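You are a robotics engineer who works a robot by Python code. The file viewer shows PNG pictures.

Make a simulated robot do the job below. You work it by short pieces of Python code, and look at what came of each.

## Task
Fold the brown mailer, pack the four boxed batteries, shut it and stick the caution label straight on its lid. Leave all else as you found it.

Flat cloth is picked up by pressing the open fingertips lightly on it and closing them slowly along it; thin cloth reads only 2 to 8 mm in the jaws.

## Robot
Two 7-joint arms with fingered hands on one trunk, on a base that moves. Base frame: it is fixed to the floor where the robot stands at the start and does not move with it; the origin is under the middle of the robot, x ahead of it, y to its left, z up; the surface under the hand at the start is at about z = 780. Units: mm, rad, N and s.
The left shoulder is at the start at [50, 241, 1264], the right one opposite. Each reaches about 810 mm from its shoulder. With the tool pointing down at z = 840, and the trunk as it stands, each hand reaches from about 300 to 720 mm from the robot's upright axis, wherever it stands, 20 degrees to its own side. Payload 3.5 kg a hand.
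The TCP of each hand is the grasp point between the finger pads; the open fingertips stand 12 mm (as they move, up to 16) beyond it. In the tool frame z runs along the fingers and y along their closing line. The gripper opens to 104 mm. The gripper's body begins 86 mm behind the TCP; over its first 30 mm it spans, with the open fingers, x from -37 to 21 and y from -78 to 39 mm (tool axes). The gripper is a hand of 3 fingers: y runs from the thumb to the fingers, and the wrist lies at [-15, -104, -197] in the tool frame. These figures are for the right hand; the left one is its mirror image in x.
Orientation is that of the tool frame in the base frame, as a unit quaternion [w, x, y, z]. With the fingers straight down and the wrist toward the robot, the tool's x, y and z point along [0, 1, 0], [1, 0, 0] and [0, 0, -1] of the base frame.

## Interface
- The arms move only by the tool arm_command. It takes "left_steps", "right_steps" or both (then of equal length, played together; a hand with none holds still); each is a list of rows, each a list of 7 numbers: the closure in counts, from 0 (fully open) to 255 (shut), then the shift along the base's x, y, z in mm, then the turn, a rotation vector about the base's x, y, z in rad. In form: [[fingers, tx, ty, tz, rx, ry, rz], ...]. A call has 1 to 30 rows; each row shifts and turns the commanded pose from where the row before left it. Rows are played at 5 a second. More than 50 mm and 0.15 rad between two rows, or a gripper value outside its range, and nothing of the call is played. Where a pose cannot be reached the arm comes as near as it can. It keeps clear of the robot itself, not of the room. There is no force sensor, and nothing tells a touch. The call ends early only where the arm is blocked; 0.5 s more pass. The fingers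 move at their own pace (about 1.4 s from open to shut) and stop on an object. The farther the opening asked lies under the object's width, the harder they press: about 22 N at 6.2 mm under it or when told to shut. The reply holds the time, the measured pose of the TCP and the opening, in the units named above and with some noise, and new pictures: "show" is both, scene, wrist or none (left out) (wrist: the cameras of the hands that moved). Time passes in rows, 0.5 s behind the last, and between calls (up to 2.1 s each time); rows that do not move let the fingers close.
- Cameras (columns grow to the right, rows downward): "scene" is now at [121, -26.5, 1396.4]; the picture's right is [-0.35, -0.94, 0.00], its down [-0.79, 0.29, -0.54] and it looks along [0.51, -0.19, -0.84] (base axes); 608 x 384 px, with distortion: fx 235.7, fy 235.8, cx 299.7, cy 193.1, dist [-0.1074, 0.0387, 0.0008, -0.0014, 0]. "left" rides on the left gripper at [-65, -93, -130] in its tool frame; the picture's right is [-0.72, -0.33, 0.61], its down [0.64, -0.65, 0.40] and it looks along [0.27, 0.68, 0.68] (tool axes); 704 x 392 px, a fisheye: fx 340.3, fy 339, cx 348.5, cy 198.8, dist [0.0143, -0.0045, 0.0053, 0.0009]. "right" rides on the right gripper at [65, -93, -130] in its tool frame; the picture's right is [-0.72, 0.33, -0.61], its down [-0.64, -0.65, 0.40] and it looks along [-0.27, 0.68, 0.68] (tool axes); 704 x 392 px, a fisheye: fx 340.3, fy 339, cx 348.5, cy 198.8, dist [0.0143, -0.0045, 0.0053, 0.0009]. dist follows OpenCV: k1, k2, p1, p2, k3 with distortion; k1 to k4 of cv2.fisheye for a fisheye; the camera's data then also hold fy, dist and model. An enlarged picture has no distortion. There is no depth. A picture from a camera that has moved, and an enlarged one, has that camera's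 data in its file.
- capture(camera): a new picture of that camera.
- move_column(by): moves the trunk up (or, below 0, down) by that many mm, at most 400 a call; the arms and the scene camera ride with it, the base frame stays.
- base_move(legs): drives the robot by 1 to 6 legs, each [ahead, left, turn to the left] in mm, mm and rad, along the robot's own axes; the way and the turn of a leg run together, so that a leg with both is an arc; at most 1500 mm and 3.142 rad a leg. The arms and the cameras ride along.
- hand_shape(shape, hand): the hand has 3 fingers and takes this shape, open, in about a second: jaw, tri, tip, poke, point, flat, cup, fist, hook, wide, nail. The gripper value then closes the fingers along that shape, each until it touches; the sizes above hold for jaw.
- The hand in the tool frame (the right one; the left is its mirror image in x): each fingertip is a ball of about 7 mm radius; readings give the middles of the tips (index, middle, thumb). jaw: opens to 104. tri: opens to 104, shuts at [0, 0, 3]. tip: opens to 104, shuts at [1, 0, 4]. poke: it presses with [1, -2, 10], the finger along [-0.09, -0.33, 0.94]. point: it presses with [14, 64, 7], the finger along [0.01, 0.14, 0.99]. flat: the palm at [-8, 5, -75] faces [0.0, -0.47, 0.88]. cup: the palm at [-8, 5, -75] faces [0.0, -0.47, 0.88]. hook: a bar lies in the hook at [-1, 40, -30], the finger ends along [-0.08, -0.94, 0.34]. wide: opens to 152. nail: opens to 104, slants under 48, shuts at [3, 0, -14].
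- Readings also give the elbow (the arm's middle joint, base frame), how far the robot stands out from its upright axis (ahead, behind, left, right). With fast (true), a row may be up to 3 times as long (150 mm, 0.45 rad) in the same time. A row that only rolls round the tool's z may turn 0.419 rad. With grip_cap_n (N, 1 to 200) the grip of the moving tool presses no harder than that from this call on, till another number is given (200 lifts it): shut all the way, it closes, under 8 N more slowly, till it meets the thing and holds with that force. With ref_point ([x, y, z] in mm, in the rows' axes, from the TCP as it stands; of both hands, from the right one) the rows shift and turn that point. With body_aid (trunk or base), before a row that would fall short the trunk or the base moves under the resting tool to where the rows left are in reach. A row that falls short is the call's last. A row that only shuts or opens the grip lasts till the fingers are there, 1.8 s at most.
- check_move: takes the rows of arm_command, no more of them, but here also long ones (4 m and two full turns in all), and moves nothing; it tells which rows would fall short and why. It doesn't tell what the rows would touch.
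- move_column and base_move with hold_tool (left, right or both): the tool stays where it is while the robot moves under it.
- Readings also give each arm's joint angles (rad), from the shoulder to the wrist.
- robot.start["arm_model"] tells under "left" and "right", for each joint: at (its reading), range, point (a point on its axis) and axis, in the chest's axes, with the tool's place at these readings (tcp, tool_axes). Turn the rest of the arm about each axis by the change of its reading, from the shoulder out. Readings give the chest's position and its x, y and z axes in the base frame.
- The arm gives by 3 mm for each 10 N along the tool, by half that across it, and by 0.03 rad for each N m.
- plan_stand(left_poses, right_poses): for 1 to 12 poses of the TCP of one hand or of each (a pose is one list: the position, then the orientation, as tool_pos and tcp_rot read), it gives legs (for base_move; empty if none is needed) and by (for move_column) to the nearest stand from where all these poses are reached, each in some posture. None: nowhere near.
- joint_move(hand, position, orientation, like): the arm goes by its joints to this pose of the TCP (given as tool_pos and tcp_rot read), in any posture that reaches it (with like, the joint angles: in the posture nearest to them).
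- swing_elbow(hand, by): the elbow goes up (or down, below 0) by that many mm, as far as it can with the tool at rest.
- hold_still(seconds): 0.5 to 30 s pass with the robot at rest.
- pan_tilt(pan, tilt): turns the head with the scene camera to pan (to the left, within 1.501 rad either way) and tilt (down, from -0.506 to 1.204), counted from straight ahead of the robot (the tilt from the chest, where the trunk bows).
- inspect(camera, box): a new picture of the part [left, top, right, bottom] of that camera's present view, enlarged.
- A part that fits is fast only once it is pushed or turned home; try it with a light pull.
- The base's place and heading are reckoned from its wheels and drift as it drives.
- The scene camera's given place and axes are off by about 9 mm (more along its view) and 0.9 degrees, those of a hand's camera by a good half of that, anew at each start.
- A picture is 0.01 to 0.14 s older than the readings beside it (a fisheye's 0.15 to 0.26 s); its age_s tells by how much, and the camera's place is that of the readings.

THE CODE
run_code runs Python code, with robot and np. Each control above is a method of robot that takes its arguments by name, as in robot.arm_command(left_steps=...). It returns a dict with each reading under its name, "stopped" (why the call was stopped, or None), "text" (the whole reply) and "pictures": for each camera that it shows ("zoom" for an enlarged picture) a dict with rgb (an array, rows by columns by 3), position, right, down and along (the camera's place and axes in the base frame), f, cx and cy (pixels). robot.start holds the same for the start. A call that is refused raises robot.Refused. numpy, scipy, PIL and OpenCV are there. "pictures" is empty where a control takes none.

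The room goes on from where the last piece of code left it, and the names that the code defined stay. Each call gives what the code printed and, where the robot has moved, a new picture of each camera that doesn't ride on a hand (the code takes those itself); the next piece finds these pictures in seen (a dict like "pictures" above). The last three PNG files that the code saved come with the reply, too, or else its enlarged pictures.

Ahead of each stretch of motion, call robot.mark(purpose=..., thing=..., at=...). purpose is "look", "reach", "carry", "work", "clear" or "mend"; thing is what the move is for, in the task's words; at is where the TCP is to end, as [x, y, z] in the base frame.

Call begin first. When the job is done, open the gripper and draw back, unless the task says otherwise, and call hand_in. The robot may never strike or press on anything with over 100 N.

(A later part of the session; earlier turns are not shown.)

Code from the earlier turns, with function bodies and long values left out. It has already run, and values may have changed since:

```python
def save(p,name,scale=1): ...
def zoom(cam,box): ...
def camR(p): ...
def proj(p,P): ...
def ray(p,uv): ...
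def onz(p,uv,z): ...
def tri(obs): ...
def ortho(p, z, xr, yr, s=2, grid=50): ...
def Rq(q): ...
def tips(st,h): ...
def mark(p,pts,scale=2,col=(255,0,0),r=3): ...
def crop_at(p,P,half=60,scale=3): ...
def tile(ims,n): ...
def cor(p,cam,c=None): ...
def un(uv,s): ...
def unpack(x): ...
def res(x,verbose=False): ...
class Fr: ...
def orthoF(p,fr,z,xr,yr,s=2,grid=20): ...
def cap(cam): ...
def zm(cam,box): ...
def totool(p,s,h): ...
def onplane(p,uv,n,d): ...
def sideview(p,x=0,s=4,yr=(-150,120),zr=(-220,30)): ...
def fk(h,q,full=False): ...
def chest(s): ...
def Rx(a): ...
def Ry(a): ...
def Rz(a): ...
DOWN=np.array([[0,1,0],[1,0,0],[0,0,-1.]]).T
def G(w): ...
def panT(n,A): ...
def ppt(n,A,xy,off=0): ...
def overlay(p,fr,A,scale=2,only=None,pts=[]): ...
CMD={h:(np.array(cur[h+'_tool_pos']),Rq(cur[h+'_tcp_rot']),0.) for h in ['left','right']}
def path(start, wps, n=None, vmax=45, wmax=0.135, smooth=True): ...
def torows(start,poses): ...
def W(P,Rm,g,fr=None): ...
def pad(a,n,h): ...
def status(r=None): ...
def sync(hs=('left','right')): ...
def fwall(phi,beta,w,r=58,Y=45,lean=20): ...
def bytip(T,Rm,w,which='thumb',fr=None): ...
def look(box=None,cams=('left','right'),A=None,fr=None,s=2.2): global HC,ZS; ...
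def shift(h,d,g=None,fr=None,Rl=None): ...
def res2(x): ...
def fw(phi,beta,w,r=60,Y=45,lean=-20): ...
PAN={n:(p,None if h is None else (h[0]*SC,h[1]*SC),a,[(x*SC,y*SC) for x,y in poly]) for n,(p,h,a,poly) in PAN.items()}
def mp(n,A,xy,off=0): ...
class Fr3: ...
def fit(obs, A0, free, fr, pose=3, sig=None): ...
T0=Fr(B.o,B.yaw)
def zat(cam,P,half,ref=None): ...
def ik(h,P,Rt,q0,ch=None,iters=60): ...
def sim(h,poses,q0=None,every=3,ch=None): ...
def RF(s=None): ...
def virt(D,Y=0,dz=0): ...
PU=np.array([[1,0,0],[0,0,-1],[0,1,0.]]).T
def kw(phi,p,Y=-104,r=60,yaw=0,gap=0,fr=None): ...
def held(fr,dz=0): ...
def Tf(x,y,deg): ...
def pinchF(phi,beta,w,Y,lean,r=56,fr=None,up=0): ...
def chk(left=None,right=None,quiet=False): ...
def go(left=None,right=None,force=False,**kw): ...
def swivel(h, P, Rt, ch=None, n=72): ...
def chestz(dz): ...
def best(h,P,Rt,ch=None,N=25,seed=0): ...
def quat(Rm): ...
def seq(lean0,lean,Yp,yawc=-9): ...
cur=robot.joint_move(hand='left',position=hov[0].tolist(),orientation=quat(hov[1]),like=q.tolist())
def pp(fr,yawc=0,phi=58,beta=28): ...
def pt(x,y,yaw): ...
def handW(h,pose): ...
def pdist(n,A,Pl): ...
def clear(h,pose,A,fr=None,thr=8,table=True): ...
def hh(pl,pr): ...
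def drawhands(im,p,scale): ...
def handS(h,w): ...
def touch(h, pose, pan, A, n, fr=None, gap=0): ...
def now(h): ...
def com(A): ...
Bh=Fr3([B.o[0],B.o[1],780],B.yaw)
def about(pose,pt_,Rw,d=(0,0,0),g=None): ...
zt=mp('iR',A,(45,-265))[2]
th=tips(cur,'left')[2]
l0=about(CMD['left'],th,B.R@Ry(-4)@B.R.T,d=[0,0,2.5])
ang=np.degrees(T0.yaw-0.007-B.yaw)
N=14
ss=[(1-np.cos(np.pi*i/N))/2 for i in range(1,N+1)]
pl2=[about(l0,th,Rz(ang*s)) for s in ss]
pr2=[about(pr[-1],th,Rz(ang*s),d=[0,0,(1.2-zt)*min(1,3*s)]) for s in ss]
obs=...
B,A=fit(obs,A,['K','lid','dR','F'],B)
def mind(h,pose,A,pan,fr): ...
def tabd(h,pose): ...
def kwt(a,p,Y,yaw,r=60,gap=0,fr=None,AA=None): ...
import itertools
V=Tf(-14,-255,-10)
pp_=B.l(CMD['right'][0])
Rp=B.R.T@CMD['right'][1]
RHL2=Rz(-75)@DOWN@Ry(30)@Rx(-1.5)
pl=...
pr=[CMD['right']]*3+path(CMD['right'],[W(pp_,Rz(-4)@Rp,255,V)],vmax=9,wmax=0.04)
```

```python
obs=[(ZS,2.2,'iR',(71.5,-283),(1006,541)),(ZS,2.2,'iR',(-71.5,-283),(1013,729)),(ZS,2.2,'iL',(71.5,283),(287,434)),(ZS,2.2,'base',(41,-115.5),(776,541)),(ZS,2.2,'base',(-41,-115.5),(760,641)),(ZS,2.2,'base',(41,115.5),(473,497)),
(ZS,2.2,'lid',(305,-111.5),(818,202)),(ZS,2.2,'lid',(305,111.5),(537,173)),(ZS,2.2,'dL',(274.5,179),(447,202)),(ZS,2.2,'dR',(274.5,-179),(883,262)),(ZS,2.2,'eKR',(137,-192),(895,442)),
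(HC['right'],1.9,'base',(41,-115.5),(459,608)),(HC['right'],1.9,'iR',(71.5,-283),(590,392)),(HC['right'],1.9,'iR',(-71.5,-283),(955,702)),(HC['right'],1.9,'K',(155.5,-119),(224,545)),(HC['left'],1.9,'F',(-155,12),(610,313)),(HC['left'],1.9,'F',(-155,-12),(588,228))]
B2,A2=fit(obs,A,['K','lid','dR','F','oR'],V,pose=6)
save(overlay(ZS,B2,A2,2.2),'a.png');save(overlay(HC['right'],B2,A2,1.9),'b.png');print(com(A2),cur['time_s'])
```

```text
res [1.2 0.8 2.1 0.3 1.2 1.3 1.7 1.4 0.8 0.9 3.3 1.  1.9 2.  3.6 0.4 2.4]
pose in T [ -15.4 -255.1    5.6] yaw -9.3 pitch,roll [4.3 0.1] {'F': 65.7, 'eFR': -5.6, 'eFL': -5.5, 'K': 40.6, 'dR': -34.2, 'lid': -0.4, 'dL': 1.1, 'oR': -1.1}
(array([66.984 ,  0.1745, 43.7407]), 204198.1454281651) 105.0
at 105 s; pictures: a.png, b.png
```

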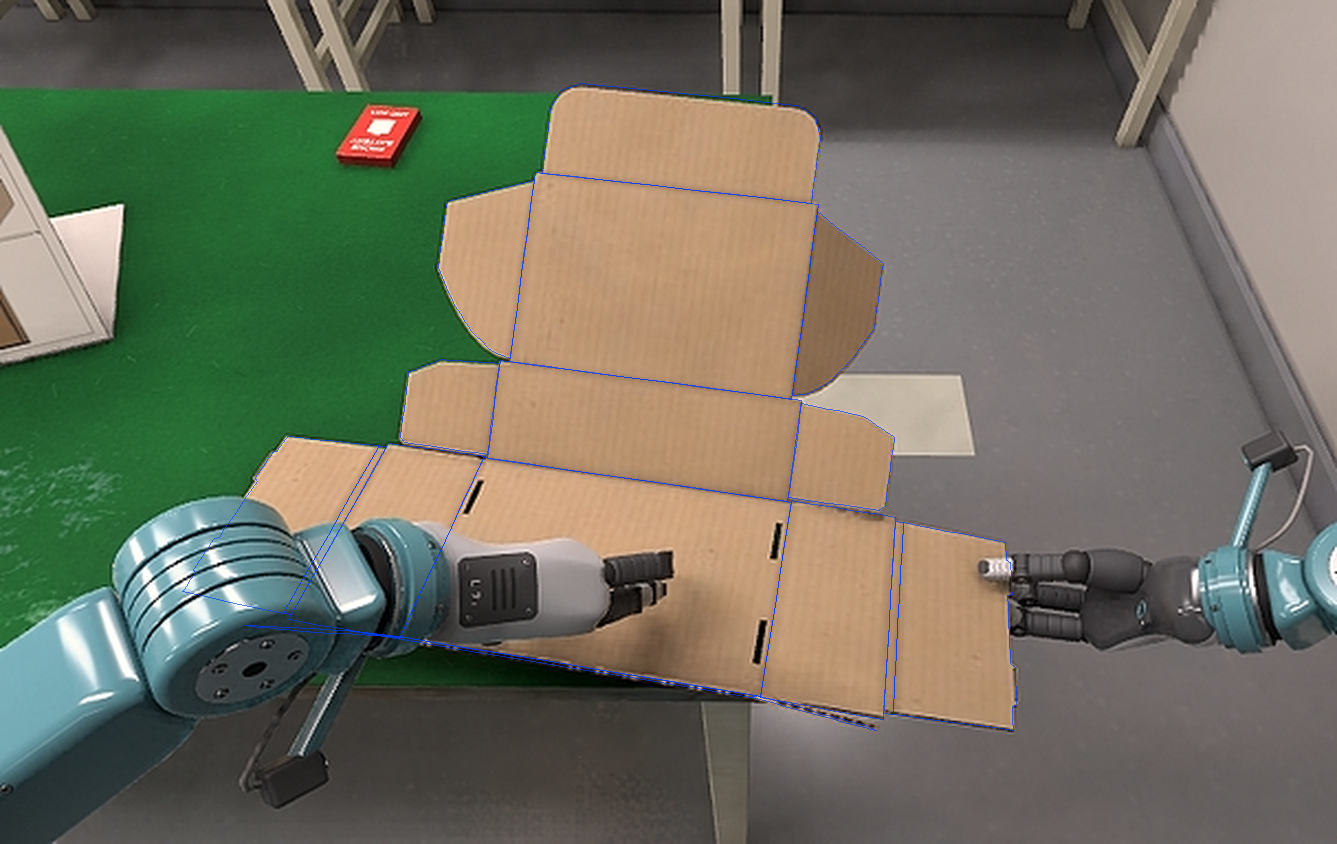

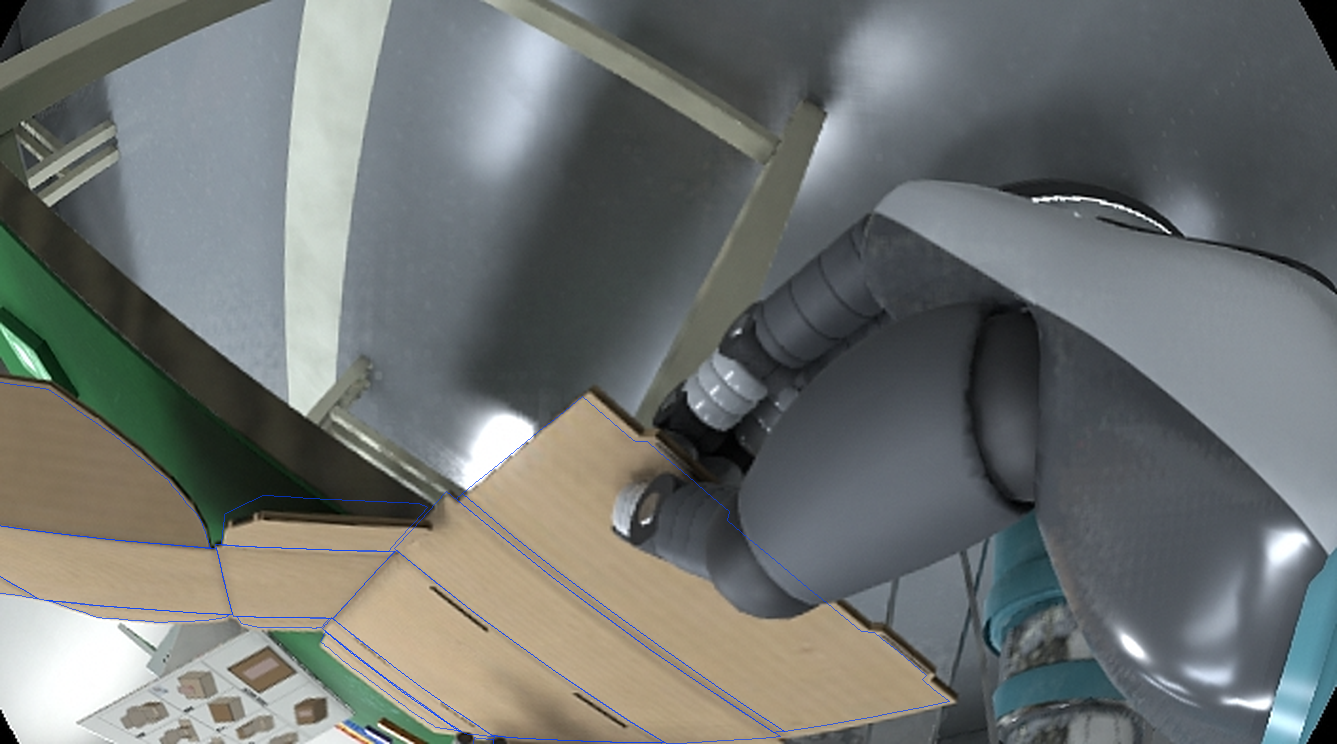

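```python
import inspect as _i
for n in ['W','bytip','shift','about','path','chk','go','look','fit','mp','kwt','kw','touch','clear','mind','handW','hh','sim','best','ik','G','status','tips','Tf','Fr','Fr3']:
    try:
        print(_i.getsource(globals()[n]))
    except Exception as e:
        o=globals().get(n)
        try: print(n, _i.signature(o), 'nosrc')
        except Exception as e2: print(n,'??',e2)
print(PAN)
print(A, A2)
status()
```

```text
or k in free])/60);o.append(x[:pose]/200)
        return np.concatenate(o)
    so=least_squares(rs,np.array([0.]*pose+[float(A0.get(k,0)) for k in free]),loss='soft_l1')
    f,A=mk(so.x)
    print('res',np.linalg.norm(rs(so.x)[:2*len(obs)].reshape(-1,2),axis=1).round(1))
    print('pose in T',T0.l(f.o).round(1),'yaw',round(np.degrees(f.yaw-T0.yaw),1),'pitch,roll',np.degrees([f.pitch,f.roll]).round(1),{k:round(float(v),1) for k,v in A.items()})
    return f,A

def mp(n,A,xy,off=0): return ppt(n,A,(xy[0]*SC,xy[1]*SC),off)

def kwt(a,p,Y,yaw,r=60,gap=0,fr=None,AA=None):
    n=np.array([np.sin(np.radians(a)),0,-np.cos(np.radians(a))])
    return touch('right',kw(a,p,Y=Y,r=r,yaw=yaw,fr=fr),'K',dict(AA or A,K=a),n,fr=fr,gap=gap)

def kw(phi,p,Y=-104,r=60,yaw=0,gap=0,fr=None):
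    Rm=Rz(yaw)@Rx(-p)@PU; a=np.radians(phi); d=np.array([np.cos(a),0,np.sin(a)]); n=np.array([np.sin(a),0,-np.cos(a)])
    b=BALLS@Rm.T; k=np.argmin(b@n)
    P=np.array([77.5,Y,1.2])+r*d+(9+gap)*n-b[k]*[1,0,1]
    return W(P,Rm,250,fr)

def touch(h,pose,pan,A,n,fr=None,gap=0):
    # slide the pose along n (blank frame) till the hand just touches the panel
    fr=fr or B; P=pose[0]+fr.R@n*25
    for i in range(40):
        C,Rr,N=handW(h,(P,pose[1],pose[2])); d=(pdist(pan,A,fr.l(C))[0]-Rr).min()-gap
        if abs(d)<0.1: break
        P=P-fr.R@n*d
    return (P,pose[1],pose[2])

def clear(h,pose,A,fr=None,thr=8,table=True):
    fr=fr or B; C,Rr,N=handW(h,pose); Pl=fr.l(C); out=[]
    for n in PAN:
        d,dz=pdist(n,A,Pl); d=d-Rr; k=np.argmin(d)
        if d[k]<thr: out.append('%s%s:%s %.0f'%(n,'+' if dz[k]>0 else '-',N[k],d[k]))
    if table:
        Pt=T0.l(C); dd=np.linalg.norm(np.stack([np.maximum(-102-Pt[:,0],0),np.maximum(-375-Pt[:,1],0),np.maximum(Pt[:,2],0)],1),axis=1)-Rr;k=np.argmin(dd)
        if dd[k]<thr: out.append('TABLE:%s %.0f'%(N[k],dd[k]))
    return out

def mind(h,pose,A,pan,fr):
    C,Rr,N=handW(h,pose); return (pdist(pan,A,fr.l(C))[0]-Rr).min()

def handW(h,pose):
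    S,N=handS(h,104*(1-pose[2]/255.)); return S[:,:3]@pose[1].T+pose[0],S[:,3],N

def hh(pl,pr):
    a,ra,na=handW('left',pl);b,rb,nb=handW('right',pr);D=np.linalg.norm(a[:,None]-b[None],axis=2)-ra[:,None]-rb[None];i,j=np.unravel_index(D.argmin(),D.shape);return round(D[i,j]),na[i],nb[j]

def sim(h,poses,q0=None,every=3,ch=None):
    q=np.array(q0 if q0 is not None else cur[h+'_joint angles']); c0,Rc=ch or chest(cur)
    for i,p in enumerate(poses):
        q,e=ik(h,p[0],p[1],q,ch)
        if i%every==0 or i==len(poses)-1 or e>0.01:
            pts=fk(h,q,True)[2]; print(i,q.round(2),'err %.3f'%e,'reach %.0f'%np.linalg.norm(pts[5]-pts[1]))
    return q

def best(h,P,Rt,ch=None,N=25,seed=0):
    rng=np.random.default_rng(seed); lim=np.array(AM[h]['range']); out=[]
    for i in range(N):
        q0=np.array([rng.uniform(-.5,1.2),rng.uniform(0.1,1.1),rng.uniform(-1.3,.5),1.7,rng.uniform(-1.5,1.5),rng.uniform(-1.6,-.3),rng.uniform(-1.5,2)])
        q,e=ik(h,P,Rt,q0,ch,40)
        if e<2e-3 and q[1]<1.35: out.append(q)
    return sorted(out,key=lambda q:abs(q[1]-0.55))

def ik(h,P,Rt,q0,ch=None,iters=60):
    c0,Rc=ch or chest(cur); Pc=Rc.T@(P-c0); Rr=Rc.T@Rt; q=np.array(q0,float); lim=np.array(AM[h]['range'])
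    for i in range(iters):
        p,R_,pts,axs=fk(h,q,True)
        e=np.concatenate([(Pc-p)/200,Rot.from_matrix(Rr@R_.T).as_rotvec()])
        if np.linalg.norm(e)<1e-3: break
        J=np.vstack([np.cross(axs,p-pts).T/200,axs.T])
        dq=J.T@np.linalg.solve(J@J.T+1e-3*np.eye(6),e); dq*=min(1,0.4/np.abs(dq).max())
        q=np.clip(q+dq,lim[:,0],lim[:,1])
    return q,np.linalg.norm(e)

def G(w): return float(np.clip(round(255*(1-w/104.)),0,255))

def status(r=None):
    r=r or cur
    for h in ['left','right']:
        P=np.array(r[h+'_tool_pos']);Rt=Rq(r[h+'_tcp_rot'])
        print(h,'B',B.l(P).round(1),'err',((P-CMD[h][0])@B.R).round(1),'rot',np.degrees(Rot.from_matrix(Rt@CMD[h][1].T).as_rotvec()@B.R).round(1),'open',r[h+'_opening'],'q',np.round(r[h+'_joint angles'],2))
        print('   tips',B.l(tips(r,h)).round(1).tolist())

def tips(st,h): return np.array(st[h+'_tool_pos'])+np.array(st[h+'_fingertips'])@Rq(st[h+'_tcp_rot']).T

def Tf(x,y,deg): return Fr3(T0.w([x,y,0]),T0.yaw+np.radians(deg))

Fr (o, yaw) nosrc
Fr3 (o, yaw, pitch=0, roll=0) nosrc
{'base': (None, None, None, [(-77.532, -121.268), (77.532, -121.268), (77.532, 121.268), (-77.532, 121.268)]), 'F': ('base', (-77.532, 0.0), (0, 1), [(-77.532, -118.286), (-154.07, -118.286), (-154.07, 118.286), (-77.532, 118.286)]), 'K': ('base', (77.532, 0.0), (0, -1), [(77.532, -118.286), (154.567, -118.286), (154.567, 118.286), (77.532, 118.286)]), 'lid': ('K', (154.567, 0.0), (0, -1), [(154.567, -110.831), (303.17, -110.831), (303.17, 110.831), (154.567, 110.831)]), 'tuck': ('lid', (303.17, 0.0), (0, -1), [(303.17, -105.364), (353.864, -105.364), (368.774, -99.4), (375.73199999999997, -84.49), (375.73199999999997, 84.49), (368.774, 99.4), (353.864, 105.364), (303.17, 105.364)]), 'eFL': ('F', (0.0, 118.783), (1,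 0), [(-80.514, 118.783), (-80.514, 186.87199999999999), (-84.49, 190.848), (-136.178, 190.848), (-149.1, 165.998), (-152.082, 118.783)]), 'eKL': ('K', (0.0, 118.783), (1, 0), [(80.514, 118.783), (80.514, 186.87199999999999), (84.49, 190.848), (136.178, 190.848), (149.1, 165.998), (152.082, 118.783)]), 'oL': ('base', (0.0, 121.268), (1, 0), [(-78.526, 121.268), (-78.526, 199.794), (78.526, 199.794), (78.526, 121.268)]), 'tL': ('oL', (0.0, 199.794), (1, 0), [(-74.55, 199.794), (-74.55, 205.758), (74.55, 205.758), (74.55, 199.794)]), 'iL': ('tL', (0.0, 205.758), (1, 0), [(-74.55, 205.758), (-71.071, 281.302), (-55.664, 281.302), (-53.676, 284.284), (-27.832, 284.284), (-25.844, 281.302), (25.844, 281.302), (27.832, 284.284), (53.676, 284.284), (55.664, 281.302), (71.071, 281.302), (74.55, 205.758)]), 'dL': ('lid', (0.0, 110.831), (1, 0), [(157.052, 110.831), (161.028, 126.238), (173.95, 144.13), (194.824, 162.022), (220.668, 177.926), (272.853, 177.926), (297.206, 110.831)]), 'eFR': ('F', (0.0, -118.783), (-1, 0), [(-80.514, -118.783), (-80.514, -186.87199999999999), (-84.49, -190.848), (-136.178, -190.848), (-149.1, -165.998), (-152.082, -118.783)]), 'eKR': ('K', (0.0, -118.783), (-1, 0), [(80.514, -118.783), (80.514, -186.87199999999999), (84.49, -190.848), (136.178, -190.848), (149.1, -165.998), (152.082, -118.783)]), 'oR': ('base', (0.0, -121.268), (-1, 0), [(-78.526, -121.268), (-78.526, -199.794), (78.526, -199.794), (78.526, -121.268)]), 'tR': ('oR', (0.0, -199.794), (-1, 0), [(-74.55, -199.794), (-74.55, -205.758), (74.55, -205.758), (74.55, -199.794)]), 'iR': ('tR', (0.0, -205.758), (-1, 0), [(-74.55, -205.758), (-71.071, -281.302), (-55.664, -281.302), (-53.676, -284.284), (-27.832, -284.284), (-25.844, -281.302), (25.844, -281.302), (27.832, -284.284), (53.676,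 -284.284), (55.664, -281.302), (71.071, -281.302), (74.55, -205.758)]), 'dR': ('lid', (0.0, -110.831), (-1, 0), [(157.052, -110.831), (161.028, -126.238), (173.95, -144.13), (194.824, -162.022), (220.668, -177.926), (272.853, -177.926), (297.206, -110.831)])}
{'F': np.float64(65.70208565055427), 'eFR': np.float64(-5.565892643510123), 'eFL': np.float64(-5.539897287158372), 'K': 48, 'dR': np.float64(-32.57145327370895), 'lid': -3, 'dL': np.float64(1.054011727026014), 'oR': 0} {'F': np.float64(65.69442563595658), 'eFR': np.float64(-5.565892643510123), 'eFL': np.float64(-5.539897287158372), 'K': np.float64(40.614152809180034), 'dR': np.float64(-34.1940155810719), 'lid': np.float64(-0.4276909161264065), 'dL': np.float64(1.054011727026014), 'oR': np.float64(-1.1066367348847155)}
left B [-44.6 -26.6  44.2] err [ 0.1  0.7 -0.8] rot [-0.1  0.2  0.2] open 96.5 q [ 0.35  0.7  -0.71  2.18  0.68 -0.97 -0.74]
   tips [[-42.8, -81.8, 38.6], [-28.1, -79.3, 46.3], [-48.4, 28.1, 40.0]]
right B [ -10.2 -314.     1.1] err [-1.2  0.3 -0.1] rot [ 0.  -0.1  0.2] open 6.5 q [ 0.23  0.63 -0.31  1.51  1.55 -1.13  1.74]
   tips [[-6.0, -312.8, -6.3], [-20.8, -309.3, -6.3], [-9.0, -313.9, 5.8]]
at 105 s; pictures: none, as the robot has not moved
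```

```python
look([130,80,430,300],['left','right'],A2,B2)
print(T0.l(B2.o), np.degrees([B2.yaw-T0.yaw,B2.pitch,B2.roll]))
```

```text
[ -15.4482 -255.1167    5.5899] [-9.3196  4.3278  0.138 ]
at 105 s; pictures: a.png, b.png, c.png
```

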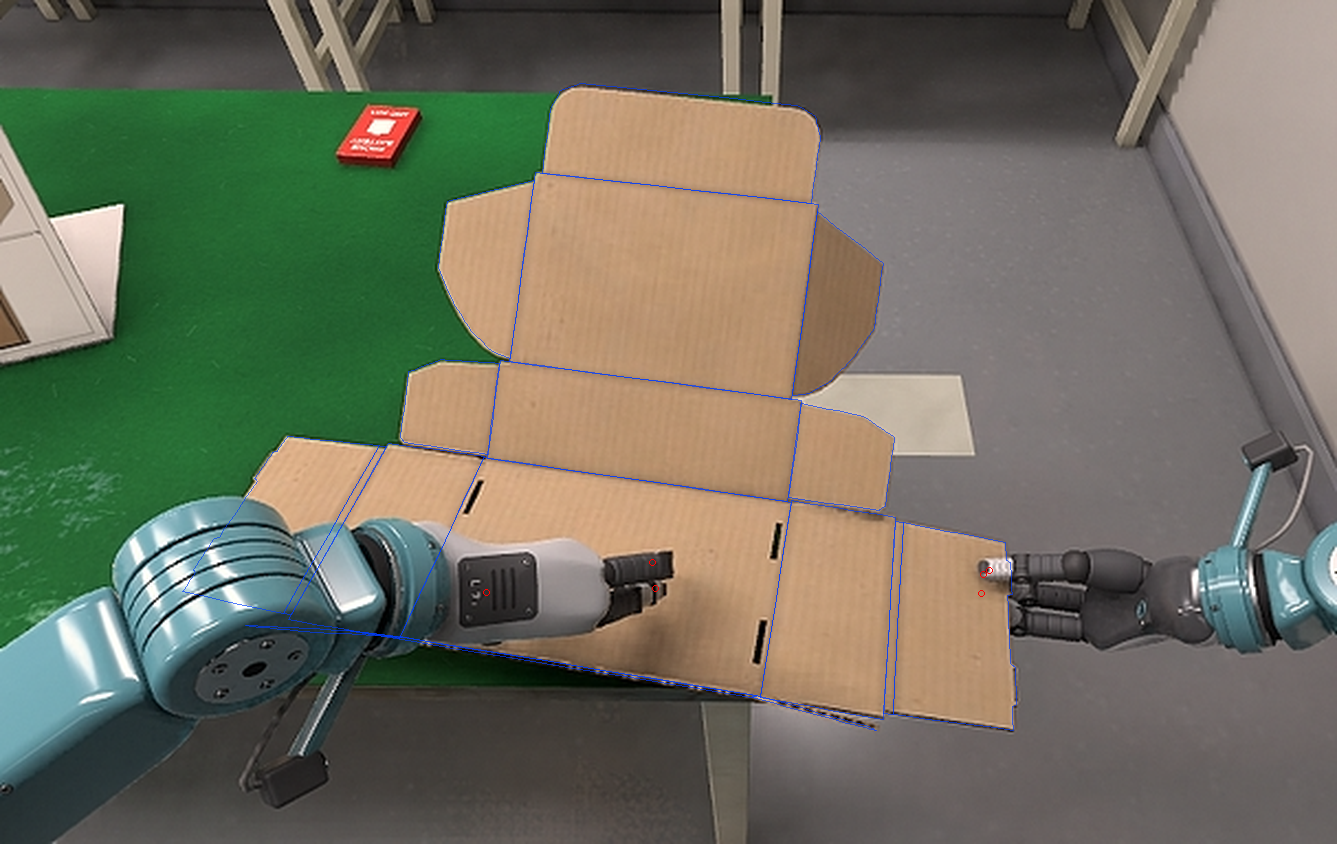

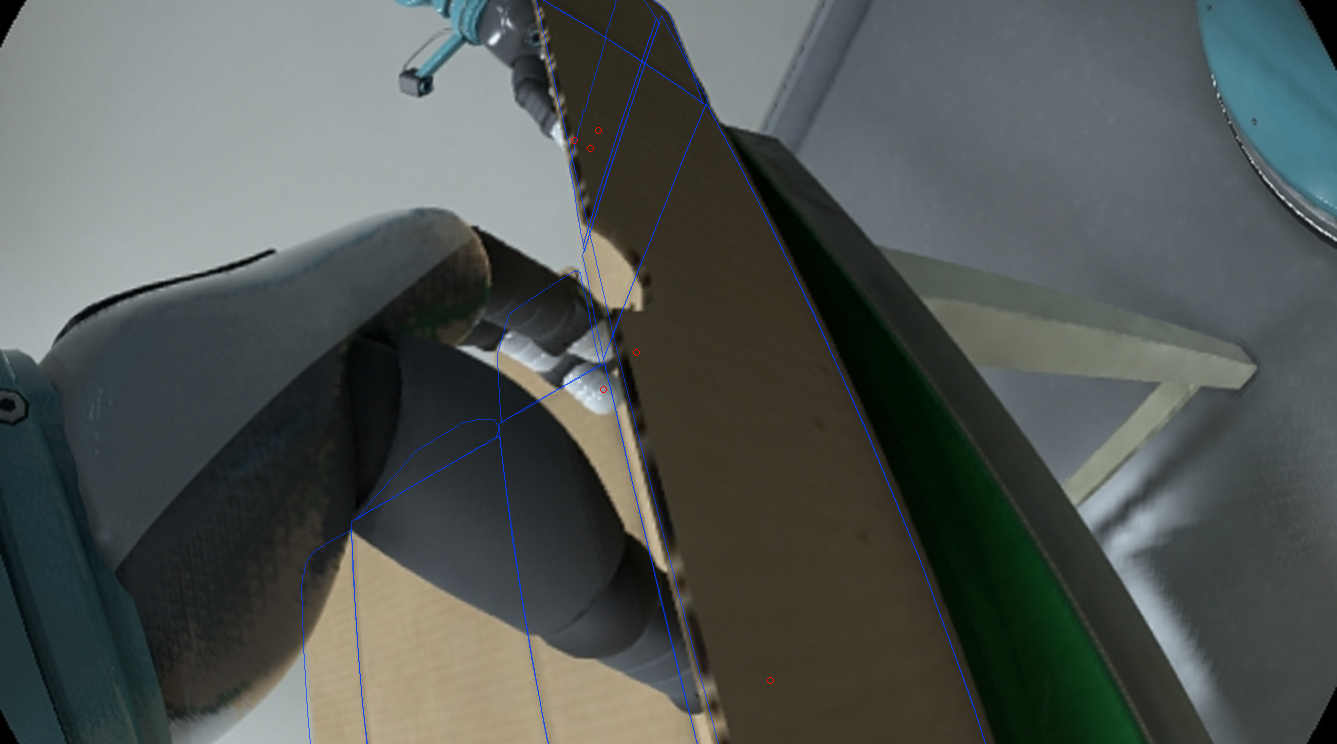

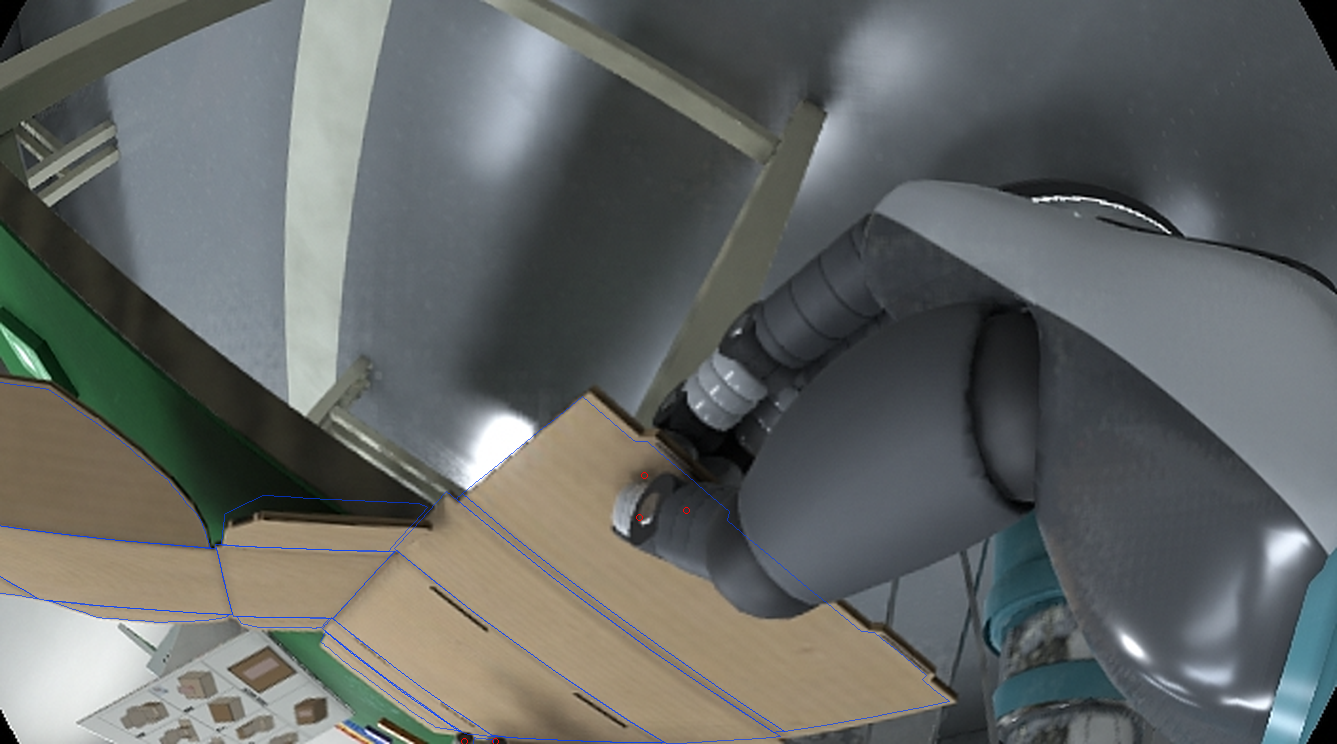

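```python
B=Tf(-15.4,-255.1,-9.3)
A=dict(F=65.7,K=41,lid=0,dR=-34,eFR=-6,eFL=-6)
status()
PLp=(np.r_[CMD['left'][0][:2],780+7.5],CMD['left'][1],CMD['left'][2])
print('left',B.l(PLp[0]),clear('left',PLp,A))
for a,ps,Ys,yaws,rs in [(41,[-10,0,10,20],[-104,-110],[0,10,20],[48,56,64])]:
    for p in ps:
        for Y in Ys:
            for yw in yaws:
                for r in rs:
                    po=kwt(a,p,Y,yw,r)
                    c=clear('right',po,A,thr=3)
                    if not any(x.startswith('TABLE') for x in c) and len(c)<=2: print(p,Y,yw,r,B.l(po[0]).round(0),c)
```

```text
left B [-36.5  11.5  44.2] err [-0.   0.7 -0.8] rot [-0.1  0.1  0.2] open 96.5 q [ 0.35  0.7  -0.71  2.18  0.68 -0.97 -0.74]
   tips [[-26.7, -42.9, 38.6], [-12.5, -38.3, 46.3], [-48.4, 65.0, 40.0]]
right B [  39.6 -267.8    1.1] err [-1.2  0.1 -0.1] rot [ 0.  -0.1  0.2] open 6.5 q [ 0.23  0.63 -0.31  1.51  1.55 -1.13  1.74]
   tips [[43.6, -266.0, -6.3], [28.5, -264.7, -6.3], [40.8, -267.5, 5.8]]
left [-36.5096  10.7884   7.5   ] ['base+:idx0 -6', 'F+:thb3 7', 'TABLE:idx0 -4']
-10 -110 0 64 [ 135. -110.   23.] ['K-:thb0 0', 'eKR-:thb2 -8']
-10 -110 10 56 [ 128. -110.   19.] ['K-:thb0 0', 'eKR-:thb1 -2']
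-10 -110 20 56 [ 128. -110.   20.] ['K-:thb0 0', 'eKR-:thb1 -1']
0 -110 10 56 [ 131. -110.   17.] ['K-:thb1 0', 'eKR-:thb2 -6']
0 -110 20 56 [ 130. -110.   18.] ['K-:thb1 0', 'eKR-:thb1 -1']
at 105 s; pictures: none, as the robot has not moved
```

```python
keys=[(41,-10,-110,18,56),(55,-10,-106,18,52),(70,-10,-98,18,50),(90,-10,-82,15,54),(105,-3,-76,12,54),(120,0,-75,10,54),(135,3,-75,10,54),(147,5,-75,10,54)]
def lidneed(a,PLp,AA):
    for l in range(0,-91,-2):
        if min(mind('left',PLp,dict(AA,K=a,lid=l),n,B) for n in ['lid','tuck','dL'])>0: return l
    return -99
KP=[]
for k in keys:
    po=kwt(*k); KP.append(po); l=lidneed(k[0],PLp,A)
    print(k,B.l(po[0]).round(0),clear('right',po,dict(A,K=k[0],lid=l),thr=8),'lid',l,'hh',hh(PLp,po),'L',clear('left',PLp,dict(A,K=k[0],lid=l),thr=8))
p0=CMD['right']
w1=shift('right',(0,-12,0),G(16))
w2=shift('right',(8,-34,0),G(16))
pre=kwt(41,-10,-110,18,56,gap=10)
print(B.l(pre[0]))
for Yy in [-290,-250,-215,-180,-150,-125]:
    for X,z in [(135,5),(140,8),(140,0)]:
        po=W((X,Yy,z),Rz(18)@Rx(10)@PU,250); print(Yy,X,z,clear('right',po,A,thr=8))
```

```text
(41, -10, -110, 18, 56) [ 128. -110.   20.] ['K-:thb0 0', 'eKR-:thb1 -2', 'dR+:thb1 7', 'TABLE:idx0 4'] lid 0 hh (131, 'mid0', 'mid0') L ['base+:idx0 -6', 'F+:thb3 7', 'TABLE:idx0 -4']
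(55, -10, -106, 18, 52) [ 128. -106.   45.] ['K-:thb0 0', 'lid-:thb0 1', 'eKR-:thb0 1', 'dR-:thb1 -8'] lid 0 hh (132, 'mid0', 'mid0') L ['base+:idx0 -6', 'F+:thb3 7', 'TABLE:idx0 -4']
(70, -10, -98, 18, 50) [114. -98.  53.] ['K-:mid0 0', 'lid-:thb0 5', 'eKR-:thb1 6', 'dR-:thb1 -1'] lid 0 hh (119, 'mid0', 'mid0') L ['base+:idx0 -6', 'F+:thb3 7', 'TABLE:idx0 -4']
(90, -10, -82, 15, 54) [ 98. -82.  62.] ['K-:mid0 0', 'eKR-:mid2 4'] lid 0 hh (101, 'mid0', 'mid0') L ['base+:idx0 -6', 'F+:thb3 7', 'TABLE:idx0 -4']
(105, -3, -76, 12, 54) [ 89. -76.  65.] ['K-:mid2 0', 'eKR-:mid2 3'] lid 0 hh (92, 'mid0', 'mid0') L ['base+:idx0 -6', 'F+:thb3 7', 'TABLE:idx0 -4']
(120, 0, -75, 10, 54) [ 81. -75.  67.] ['K-:mid2 -0', 'eKR-:mid2 3'] lid 0 hh (86, 'mid1', 'mid0') L ['base+:idx0 -6', 'F+:thb3 7', 'TABLE:idx0 -4']
(135, 3, -75, 10, 54) [ 70. -75.  66.] ['K-:mid2 -0', 'eKR-:mid2 2'] lid -8 hh (76, 'mid1', 'mid0') L ['base+:idx0 -6', 'F+:thb3 7', 'tuck+:wristE 6', 'TABLE:idx0 -4']
(147, 5, -75, 10, 54) [ 60. -75.  64.] ['K-:mid2 0', 'eKR-:mid2 1'] lid -24 hh (66, 'mid1', 'mid0') L ['base+:idx0 -6', 'F+:thb3 7', 'tuck+:wristE 5', 'TABLE:idx0 -4']
[ 134.3123 -110.       12.3136]
-290 135 5 []
-290 140 8 []
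-290 140 0 []
-250 135 5 []
-250 140 8 []
-250 140 0 []
-215 135 5 []
-215 140 8 []
-215 140 0 []
-180 135 5 []
-180 140 8 []
-180 140 0 []
-150 135 5 []
-150 140 8 []
-150 140 0 []
-125 135 5 []
-125 140 8 []
-125 140 0 []
at 105 s; pictures: none, as the robot has not moved
```

```python
keys=[(41,-10,-110,18,56),(55,-8,-106,18,42),(70,-8,-98,18,42),(90,-10,-82,15,52),(105,-3,-76,12,54),(120,0,-75,10,54),(135,3,-75,10,54),(147,5,-75,10,54)]
KP=[kwt(*k) for k in keys]
Rpre=Rz(18)@Rx(10)@PU
app=[shift('right',(1,-10,0),G(18)),shift('right',(10,-32,0),G(18)),W((105,-300,4),Rz(8)@Rx(4)@PU,235),W((136,-235,6),Rz(15)@Rx(8)@PU,250),W((139,-160,9),Rpre,250),W((135,-114,13),Rpre,250)]
pa=path(CMD['right'],app)
for p in pa: print(B.l(p[0]).round(0),round(p[2]),clear('right',p,A,thr=5))
pk=path(app[-1],KP,n=16)
def Kof(p):
    best_=0
    for a in np.arange(40,155,1.):
        C,Rr,N=handW('right',p); d,dz=pdist('K',dict(A,K=a),B.l(C))
        if (d-Rr).min()>-0.3 and dz[np.argmin(d-Rr)]<0: return a
for p in pk:
    a=Kof(p); print(B.l(p[0]).round(0),a,clear('right',p,dict(A,K=a),thr=4))
sim('right',pa+pk); chk(right=pa+pk)
```

```text
[  42. -277.    1.] 213 []
[  57. -305.    1.] 216 []
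[  92. -304.    3.] 230 []
[ 120. -284.    5.] 240 []
[ 135. -239.    6.] 249 []
[ 140. -198.    7.] 250 []
[ 139. -156.    9.] 250 []
[ 135. -114.   13.] 250 ['TABLE:idx0 3']
[ 128. -110.   20.] 41.0 ['K-:thb0 -0', 'eKR-:thb1 -2', 'TABLE:idx0 4']
[ 115. -108.   20.] 51.0 ['K-:thb0 0', 'eKR-:thb1 -1', 'TABLE:idx0 1']
[ 110. -105.   22.] 57.0 ['K-:thb1 0', 'eKR-:thb1 0', 'TABLE:idx1 -1']
[ 111. -101.   33.] 63.0 ['K-:mid0 0', 'eKR-:thb1 1']
[111. -98.  45.] 70.0 ['K-:mid0 -0', 'dR-:thb1 2']
[106. -91.  53.] 79.0 ['K-:mid0 -0']
[ 99. -84.  59.] 88.0 ['K-:mid0 -0']
[ 96. -81.  61.] 92.0 ['K-:mid0 0', 'eKR-:mid2 4']
[ 94. -79.  63.] 95.0 ['K-:mid2 0', 'eKR-:mid2 3']
[ 92. -78.  64.] 98.0 ['K-:mid2 -0', 'eKR-:mid2 3']
[ 90. -76.  64.] 103.0 ['K-:mid2 0', 'eKR-:mid2 3']
[ 87. -76.  66.] 109.0 ['K-:mid2 0', 'eKR-:mid2 3']
[ 83. -75.  67.] 117.0 ['K-:mid2 0', 'eKR-:mid2 3']
[ 77. -75.  67.] 126.0 ['K-:mid2 0', 'eKR-:mid2 3']
[ 69. -75.  66.] 136.0 ['K-:mid2 0', 'eKR-:mid2 2']
[ 60. -75.  64.] 147.0 ['K-:mid2 0', 'eKR-:mid2 1']
0 [ 0.22  0.64 -0.3   1.5   1.57 -1.14  1.72] err 0.001 reach 464
3 [ 0.86  0.41 -0.45  0.48  1.64 -1.53  1.12] err 0.001 reach 577
4 [ 0.9   0.34 -0.47  0.48  1.62 -1.55  1.15] err 0.098 reach 577
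5 [ 0.92  0.27 -0.5   0.48  1.62 -1.53  1.17] err 0.143 reach 577
6 [ 0.93  0.2  -0.53  0.48  1.62 -1.49  1.2 ] err 0.170 reach 577
7 [ 0.94  0.14 -0.57  0.48  1.63 -1.43  1.24] err 0.162 reach 577
8 [ 0.95  0.14 -0.6   0.48  1.66 -1.42  1.24] err 0.115 reach 577
9 [ 0.98  0.11 -0.64  0.39  1.69 -1.4   1.2 ] err 0.051 reach 580
11 [ 1.15 -0.01 -0.63  0.03  1.69 -1.42  1.02] err 0.055 reach 581
12 [ 2.97 -0.4  -0.56  0.03  1.75 -1.92 -3.  ] err 4.082 reach 581
13 [ 2.97 -0.4  -0.77  0.03  1.51 -1.79 -3.  ] err 4.002 reach 581
14 [ 2.97 -0.4  -0.54  0.03  1.72 -1.98 -3.  ] err 3.937 reach 581
15 [ 2.97 -0.4  -0.69  0.03  1.55 -1.75 -3.  ] err 3.981 reach 581
16 [ 2.97 -0.4  -0.57  0.03  1.65 -2.01 -3.  ] err 3.842 reach 581
17 [ 2.97 -0.4  -0.59  0.03  1.61 -1.72 -3.  ] err 4.015 reach 581
18 [ 2.97 -0.4  -0.62  0.03  1.57 -1.99 -3.  ] err 3.787 reach 581
19 [ 2.97 -0.4  -0.47  0.03  1.69 -1.79 -3.  ] err 4.014 reach 581
20 [ 2.97 -0.4  -0.64  0.03  1.51 -1.88 -3.  ] err 3.807 reach 581
21 [ 2.97 -0.4  -0.43  0.03  1.7  -1.95 -3.  ] err 3.900 reach 581
22 [ 2.97 -0.4  -0.57  0.03  1.55 -1.76 -3.  ] err 3.909 reach 581
23 [ 2.97 -0.4  -0.5   0.03  1.6  -2.01 -3.  ] err 3.761 reach 581
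24 rows: ['right hand would fall short: row 5, 6 (row 5: the arm is stretched; short by 31.0 mm and 0.052 rad; another posture of the arm reaches the last pose; with body_aid the robot looks for a place from which the rows are in reach)']
at 105 s; pictures: scene
```

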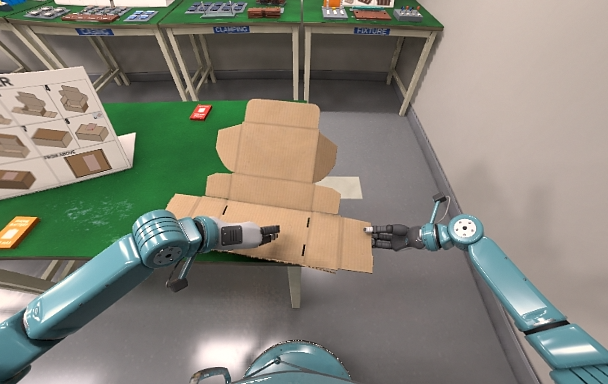

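```python
def score(a,p,Y,yaw,r,lid=0):
    po=kwt(a,p,Y,yaw,r); AA=dict(A,K=a,lid=lid)
    C,Rr,N=handW('right',po); Pl=B.l(C)
    d={n:(pdist(n,AA,Pl)[0]-Rr).min() for n in ['eKR','lid','dR','oR','iR']}
    Pt=T0.l(C); d['T']=(np.linalg.norm(np.stack([np.maximum(-102-Pt[:,0],0),np.maximum(-375-Pt[:,1],0),np.maximum(Pt[:,2],0)],1),axis=1)-Rr).min()
    dk,dz=pdist('K',AA,Pl); k=np.argmin(dk-Rr); rr=(Pl[k]-[77.5,0,1.2])@[np.cos(np.radians(a)),0,np.sin(np.radians(a))]
    return po,d,swivel('right',po[0],po[1]),rr,Pl[k][1]
for a in [41,55,70,90,120,147]:
    res=[]
    for p in [-10,-5,0,5,10,15]:
        for yaw in [-10,0,5,10,15,20]:
            for Y in ([-110,-104] if a<80 else [-100,-88,-75]):
                for r in ([44,50,56,62] if a<80 else [50,56]):
                    po,d,rc,rr,yy=score(a,p,Y,yaw,r)
                    if rc<570: res.append((min(d['eKR']+3,d['lid'],d['dR']+4,d['oR'],d['iR'],d['T']-1),p,Y,yaw,r,round(rc),round(rr),round(yy),{k:round(v) for k,v in d.items()},B.l(po[0]).round(0)))
    res.sort(key=lambda x:-x[0]); print(a)
    for x in res[:5]: print('  ',round(x[0],1),x[1:])
```

```text
41
   1.1 (0, -104, 10, 62, 568, 71, -118, {'eKR': -2, 'lid': 3, 'dR': -1, 'oR': 38, 'iR': 45, 'T': 2}, array([ 136., -104.,   20.]))
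   0.6 (5, -104, 10, 62, 561, 72, -116, {'eKR': -2, 'lid': 2, 'dR': -3, 'oR': 39, 'iR': 47, 'T': 3}, array([ 137., -104.,   19.]))
   0.5 (10, -110, 10, 62, 554, 73, -120, {'eKR': -3, 'lid': 4, 'dR': -2, 'oR': 40, 'iR': 48, 'T': 6}, array([ 138., -110.,   19.]))
   0.3 (5, -110, 10, 62, 559, 72, -122, {'eKR': -3, 'lid': 5, 'dR': 0, 'oR': 39, 'iR': 46, 'T': 7}, array([ 137., -110.,   20.]))
   0.2 (10, -110, 15, 62, 567, 74, -120, {'eKR': -1, 'lid': 4, 'dR': -4, 'oR': 41, 'iR': 56, 'T': 6}, array([ 138., -110.,   19.]))
55
   3.1 (0, -104, 15, 50, 565, 61, -118, {'eKR': 0, 'lid': 9, 'dR': 7, 'oR': 22, 'iR': 36, 'T': 5}, array([ 118., -104.,   25.]))
   3.1 (0, -104, 15, 56, 565, 67, -118, {'eKR': 0, 'lid': 5, 'dR': 2, 'oR': 25, 'iR': 40, 'T': 9}, array([ 121., -104.,   30.]))
   2.9 (-5, -104, 10, 62, 560, 71, -119, {'eKR': 0, 'lid': 4, 'dR': 1, 'oR': 26, 'iR': 35, 'T': 10}, array([ 125., -104.,   35.]))
   2.7 (-10, -104, 10, 56, 568, 64, -121, {'eKR': 0, 'lid': 9, 'dR': 8, 'oR': 21, 'iR': 28, 'T': 5}, array([ 120., -104.,   31.]))
   2.7 (-10, -104, 10, 62, 568, 70, -121, {'eKR': 0, 'lid': 5, 'dR': 2, 'oR': 25, 'iR': 32, 'T': 9}, array([ 123., -104.,   36.]))
70
   6.4 (-10, -110, 15, 44, 568, 44, -108, {'eKR': 4, 'lid': 8, 'dR': 2, 'oR': 16, 'iR': 30, 'T': 20}, array([ 112., -110.,   47.]))
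   6.2 (-10, -104, 15, 44, 568, 44, -102, {'eKR': 4, 'lid': 7, 'dR': 2, 'oR': 16, 'iR': 32, 'T': 16}, array([ 112., -104.,   47.]))
   5.6 (-10, -110, 10, 44, 552, 44, -107, {'eKR': 3, 'lid': 8, 'dR': 2, 'oR': 14, 'iR': 23, 'T': 19}, array([ 112., -110.,   47.]))
   5.6 (-10, -104, 10, 44, 552, 44, -101, {'eKR': 3, 'lid': 6, 'dR': 2, 'oR': 14, 'iR': 26, 'T': 15}, array([ 112., -104.,   47.]))
   4.2 (-5, -110, 15, 44, 557, 44, -108, {'eKR': 3, 'lid': 7, 'dR': 0, 'oR': 18, 'iR': 32, 'T': 23}, array([ 112., -110.,   47.]))
90
   11.5 (0, -75, 20, 50, 552, 50, -75, {'eKR': 9, 'lid': 12, 'dR': 9, 'oR': 19, 'iR': 52, 'T': 14}, array([ 97., -75.,  59.]))
   11.2 (-10, -75, 20, 56, 568, 56, -74, {'eKR': 10, 'lid': 11, 'dR': 13, 'oR': 18, 'iR': 50, 'T': 14}, array([ 98., -75.,  64.]))
   10.6 (-5, -75, 20, 56, 558, 56, -74, {'eKR': 9, 'lid': 11, 'dR': 10, 'oR': 22, 'iR': 53, 'T': 17}, array([ 97., -75.,  65.]))
   10.1 (0, -75, 20, 56, 549, 56, -75, {'eKR': 9, 'lid': 10, 'dR': 7, 'oR': 23, 'iR': 56, 'T': 20}, array([ 97., -75.,  65.]))
   9.9 (5, -75, 20, 50, 543, 50, -76, {'eKR': 8, 'lid': 11, 'dR': 6, 'oR': 21, 'iR': 56, 'T': 18}, array([ 97., -75.,  60.]))
120
   7.3 (-5, -75, 20, 50, 545, 19, -108, {'eKR': 4, 'lid': 25, 'dR': 40, 'oR': 12, 'iR': 44, 'T': 13}, array([ 81., -75.,  62.]))
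   7.3 (-5, -75, 20, 56, 540, 25, -108, {'eKR': 4, 'lid': 20, 'dR': 37, 'oR': 17, 'iR': 46, 'T': 19}, array([ 78., -75.,  67.]))
   6.7 (-10, -75, 20, 56, 552, 23, -105, {'eKR': 4, 'lid': 22, 'dR': 39, 'oR': 14, 'iR': 44, 'T': 17}, array([ 80., -75.,  67.]))
   6.7 (-10, -75, 20, 50, 557, 17, -105, {'eKR': 4, 'lid': 26, 'dR': 42, 'oR': 9, 'iR': 41, 'T': 12}, array([ 83., -75.,  62.]))
   6.2 (-5, -75, 15, 50, 531, 20, -108, {'eKR': 3, 'lid': 26, 'dR': 39, 'oR': 13, 'iR': 42, 'T': 15}, array([ 83., -75.,  63.]))
147
   6.2 (-5, -75, 20, 56, 526, 32, -108, {'eKR': 3, 'lid': 29, 'dR': 36, 'oR': 17, 'iR': 43, 'T': 18}, array([ 60., -75.,  66.]))
   6.2 (-5, -75, 20, 50, 531, 26, -108, {'eKR': 3, 'lid': 33, 'dR': 41, 'oR': 13, 'iR': 41, 'T': 15}, array([ 65., -75.,  63.]))
   5.8 (0, -75, 10, 50, 492, 32, -110, {'eKR': 3, 'lid': 32, 'dR': 37, 'oR': 18, 'iR': 44, 'T': 18}, array([ 65., -75.,  64.]))
   5.8 (0, -75, 10, 56, 486, 38, -110, {'eKR': 3, 'lid': 27, 'dR': 31, 'oR': 21, 'iR': 46, 'T': 22}, array([ 60., -75.,  67.]))
   5.8 (0, -75, 15, 50, 507, 30, -111, {'eKR': 3, 'lid': 32, 'dR': 39, 'oR': 17, 'iR': 43, 'T': 17}, array([ 64., -75.,  62.]))
at 105 s; pictures: none, as the robot has not moved
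```

```python
def kroll(a,roll,p,Y,yaw,r,gap=0,AA=None):
    Rm=Ry(-roll)@Rz(yaw)@Rx(-p)@PU; aa=np.radians(a); d=np.array([np.cos(aa),0,np.sin(aa)]); n=np.array([np.sin(aa),0,-np.cos(aa)])
    po=W(np.array([77.5,Y,1.2])+r*d+22*n,Rm,250)
    return touch('right',po,'K',dict(AA or A,K=a),n,gap=gap)
def sc2(po,a,lid=0):
    AA=dict(A,K=a,lid=lid); C,Rr,N=handW('right',po); Pl=B.l(C)
    d={n:(pdist(n,AA,Pl)[0]-Rr).min() for n in ['eKR','lid','dR','oR','iR']}
    Pt=T0.l(C); d['T']=(np.linalg.norm(np.stack([np.maximum(-102-Pt[:,0],0),np.maximum(-375-Pt[:,1],0),np.maximum(Pt[:,2],0)],1),axis=1)-Rr).min()
    dk,dz=pdist('K',AA,Pl); ks=np.where(dk-Rr<1.5)[0]; rr=((Pl[ks]-[77.5,0,1.2])@[np.cos(np.radians(a)),0,np.sin(np.radians(a))]).min()
    return d,swivel('right',po[0],po[1]),rr,Pl[ks][:,1].min()
for a,rolls,lid in [(80,[0,10],0),(100,[10,20],0),(120,[25,35],0),(147,[45,57],-26)]:
    res=[]
    for roll in rolls:
      for p in [-10,0,10]:
        for yaw in [15,22,30]:
            for Y in [-85,-70,-55]:
                for r in [50,58]:
                    po=kroll(a,roll,p,Y,yaw,r); d,rc,rr,yy=sc2(po,a,lid)
                    if rc<568 and rr>44: res.append((min(d['eKR']+3,d['lid'],d['dR']+2,d['oR'],d['iR'],d['T']-1,6)+yy/20+rr/10,roll,p,Y,yaw,r,round(rc),round(rr),round(yy),{k:round(v) for k,v in d.items()},B.l(po[0]).round(0)))
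    res.sort(key=lambda x:-x[0]); print(a)
    for x in res[:6]: print('  ',round(x[0],1),x[1:])
```

```text
80
   7.2 (0, 0, -70, 22, 58, 568, 48, -70, {'eKR': 16, 'lid': 8, 'dR': 4, 'oR': 24, 'iR': 61, 'T': 10}, array([105., -70.,  55.]))
   5.7 (10, -10, -85, 22, 58, 567, 47, -84, {'eKR': 11, 'lid': 6, 'dR': 3, 'oR': 22, 'iR': 51, 'T': 9}, array([104., -85.,  55.]))
   5.2 (10, -10, -55, 15, 58, 553, 47, -53, {'eKR': 4, 'lid': 4, 'dR': 2, 'oR': 24, 'iR': 57, 'T': 4}, array([104., -55.,  55.]))
   4.7 (0, 0, -85, 22, 58, 565, 48, -85, {'eKR': 11, 'lid': 8, 'dR': 2, 'oR': 21, 'iR': 52, 'T': 16}, array([105., -85.,  55.]))
   3.7 (10, -10, -70, 15, 58, 550, 47, -68, {'eKR': 7, 'lid': 4, 'dR': 0, 'oR': 22, 'iR': 49, 'T': 4}, array([104., -70.,  55.]))
   3.3 (0, 0, -55, 15, 58, 550, 44, -59, {'eKR': 5, 'lid': 7, 'dR': 0, 'oR': 25, 'iR': 64, 'T': 10}, array([105., -55.,  55.]))
100
   8.2 (20, -10, -55, 22, 58, 538, 49, -54, {'eKR': 22, 'lid': 10, 'dR': 15, 'oR': 26, 'iR': 64, 'T': 12}, array([ 86., -55.,  62.]))
   8.1 (10, 0, -55, 30, 58, 555, 50, -57, {'eKR': 23, 'lid': 12, 'dR': 14, 'oR': 31, 'iR': 77, 'T': 18}, array([ 87., -55.,  62.]))
   8.1 (20, -10, -55, 30, 58, 558, 49, -56, {'eKR': 28, 'lid': 10, 'dR': 23, 'oR': 33, 'iR': 75, 'T': 14}, array([ 86., -55.,  62.]))
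   7.6 (10, 0, -55, 22, 58, 533, 46, -60, {'eKR': 16, 'lid': 12, 'dR': 5, 'oR': 26, 'iR': 68, 'T': 17}, array([ 87., -55.,  62.]))
   7.4 (20, -10, -70, 22, 58, 535, 49, -69, {'eKR': 17, 'lid': 10, 'dR': 12, 'oR': 22, 'iR': 55, 'T': 12}, array([ 86., -70.,  62.]))
   7.4 (10, 0, -70, 30, 58, 551, 50, -72, {'eKR': 16, 'lid': 12, 'dR': 21, 'oR': 25, 'iR': 66, 'T': 18}, array([ 87., -70.,  62.]))
120
   8.2 (35, -10, -55, 30, 58, 512, 50, -56, {'eKR': 26, 'lid': 11, 'dR': 27, 'oR': 31, 'iR': 73, 'T': 18}, array([ 65., -55.,  61.]))
   8.1 (25, 10, -55, 30, 58, 479, 50, -58, {'eKR': 22, 'lid': 12, 'dR': 7, 'oR': 34, 'iR': 81, 'T': 28}, array([ 65., -55.,  61.]))
   8.0 (35, 0, -55, 30, 58, 482, 49, -57, {'eKR': 25, 'lid': 10, 'dR': 7, 'oR': 34, 'iR': 78, 'T': 24}, array([ 65., -55.,  61.]))
   7.6 (25, 0, -55, 30, 58, 504, 47, -61, {'eKR': 21, 'lid': 13, 'dR': 22, 'oR': 29, 'iR': 75, 'T': 21}, array([ 66., -55.,  62.]))
   7.6 (35, -10, -55, 22, 58, 499, 45, -58, {'eKR': 19, 'lid': 12, 'dR': 18, 'oR': 23, 'iR': 62, 'T': 16}, array([ 65., -55.,  61.]))
   7.4 (35, -10, -70, 30, 58, 508, 50, -71, {'eKR': 20, 'lid': 11, 'dR': 22, 'oR': 25, 'iR': 63, 'T': 18}, array([ 65., -70.,  61.]))
147
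   7.6 (57, -10, -55, 30, 58, 459, 46, -60, {'eKR': 24, 'lid': 13, 'dR': 7, 'oR': 28, 'iR': 70, 'T': 18}, array([ 40., -55.,  50.]))
   6.9 (57, -10, -70, 30, 58, 455, 46, -75, {'eKR': 18, 'lid': 13, 'dR': 15, 'oR': 22, 'iR': 60, 'T': 18}, array([ 40., -70.,  50.]))
   6.1 (45, 10, -85, 30, 58, 412, 48, -93, {'eKR': 8, 'lid': 13, 'dR': 5, 'oR': 22, 'iR': 59, 'T': 25}, array([ 40., -85.,  50.]))
   6.1 (57, -10, -85, 30, 58, 451, 46, -90, {'eKR': 11, 'lid': 13, 'dR': 10, 'oR': 17, 'iR': 51, 'T': 19}, array([ 40., -85.,  50.]))
   5.5 (57, 0, -70, 30, 58, 425, 50, -72, {'eKR': 16, 'lid': 12, 'dR': 2, 'oR': 25, 'iR': 65, 'T': 23}, array([ 40., -70.,  49.]))
   3.9 (57, 0, -85, 30, 58, 420, 50, -87, {'eKR': 11, 'lid': 12, 'dR': 1, 'oR': 21, 'iR': 56, 'T': 24}, array([ 40., -85.,  49.]))
at 105 s; pictures: none, as the robot has not moved
```

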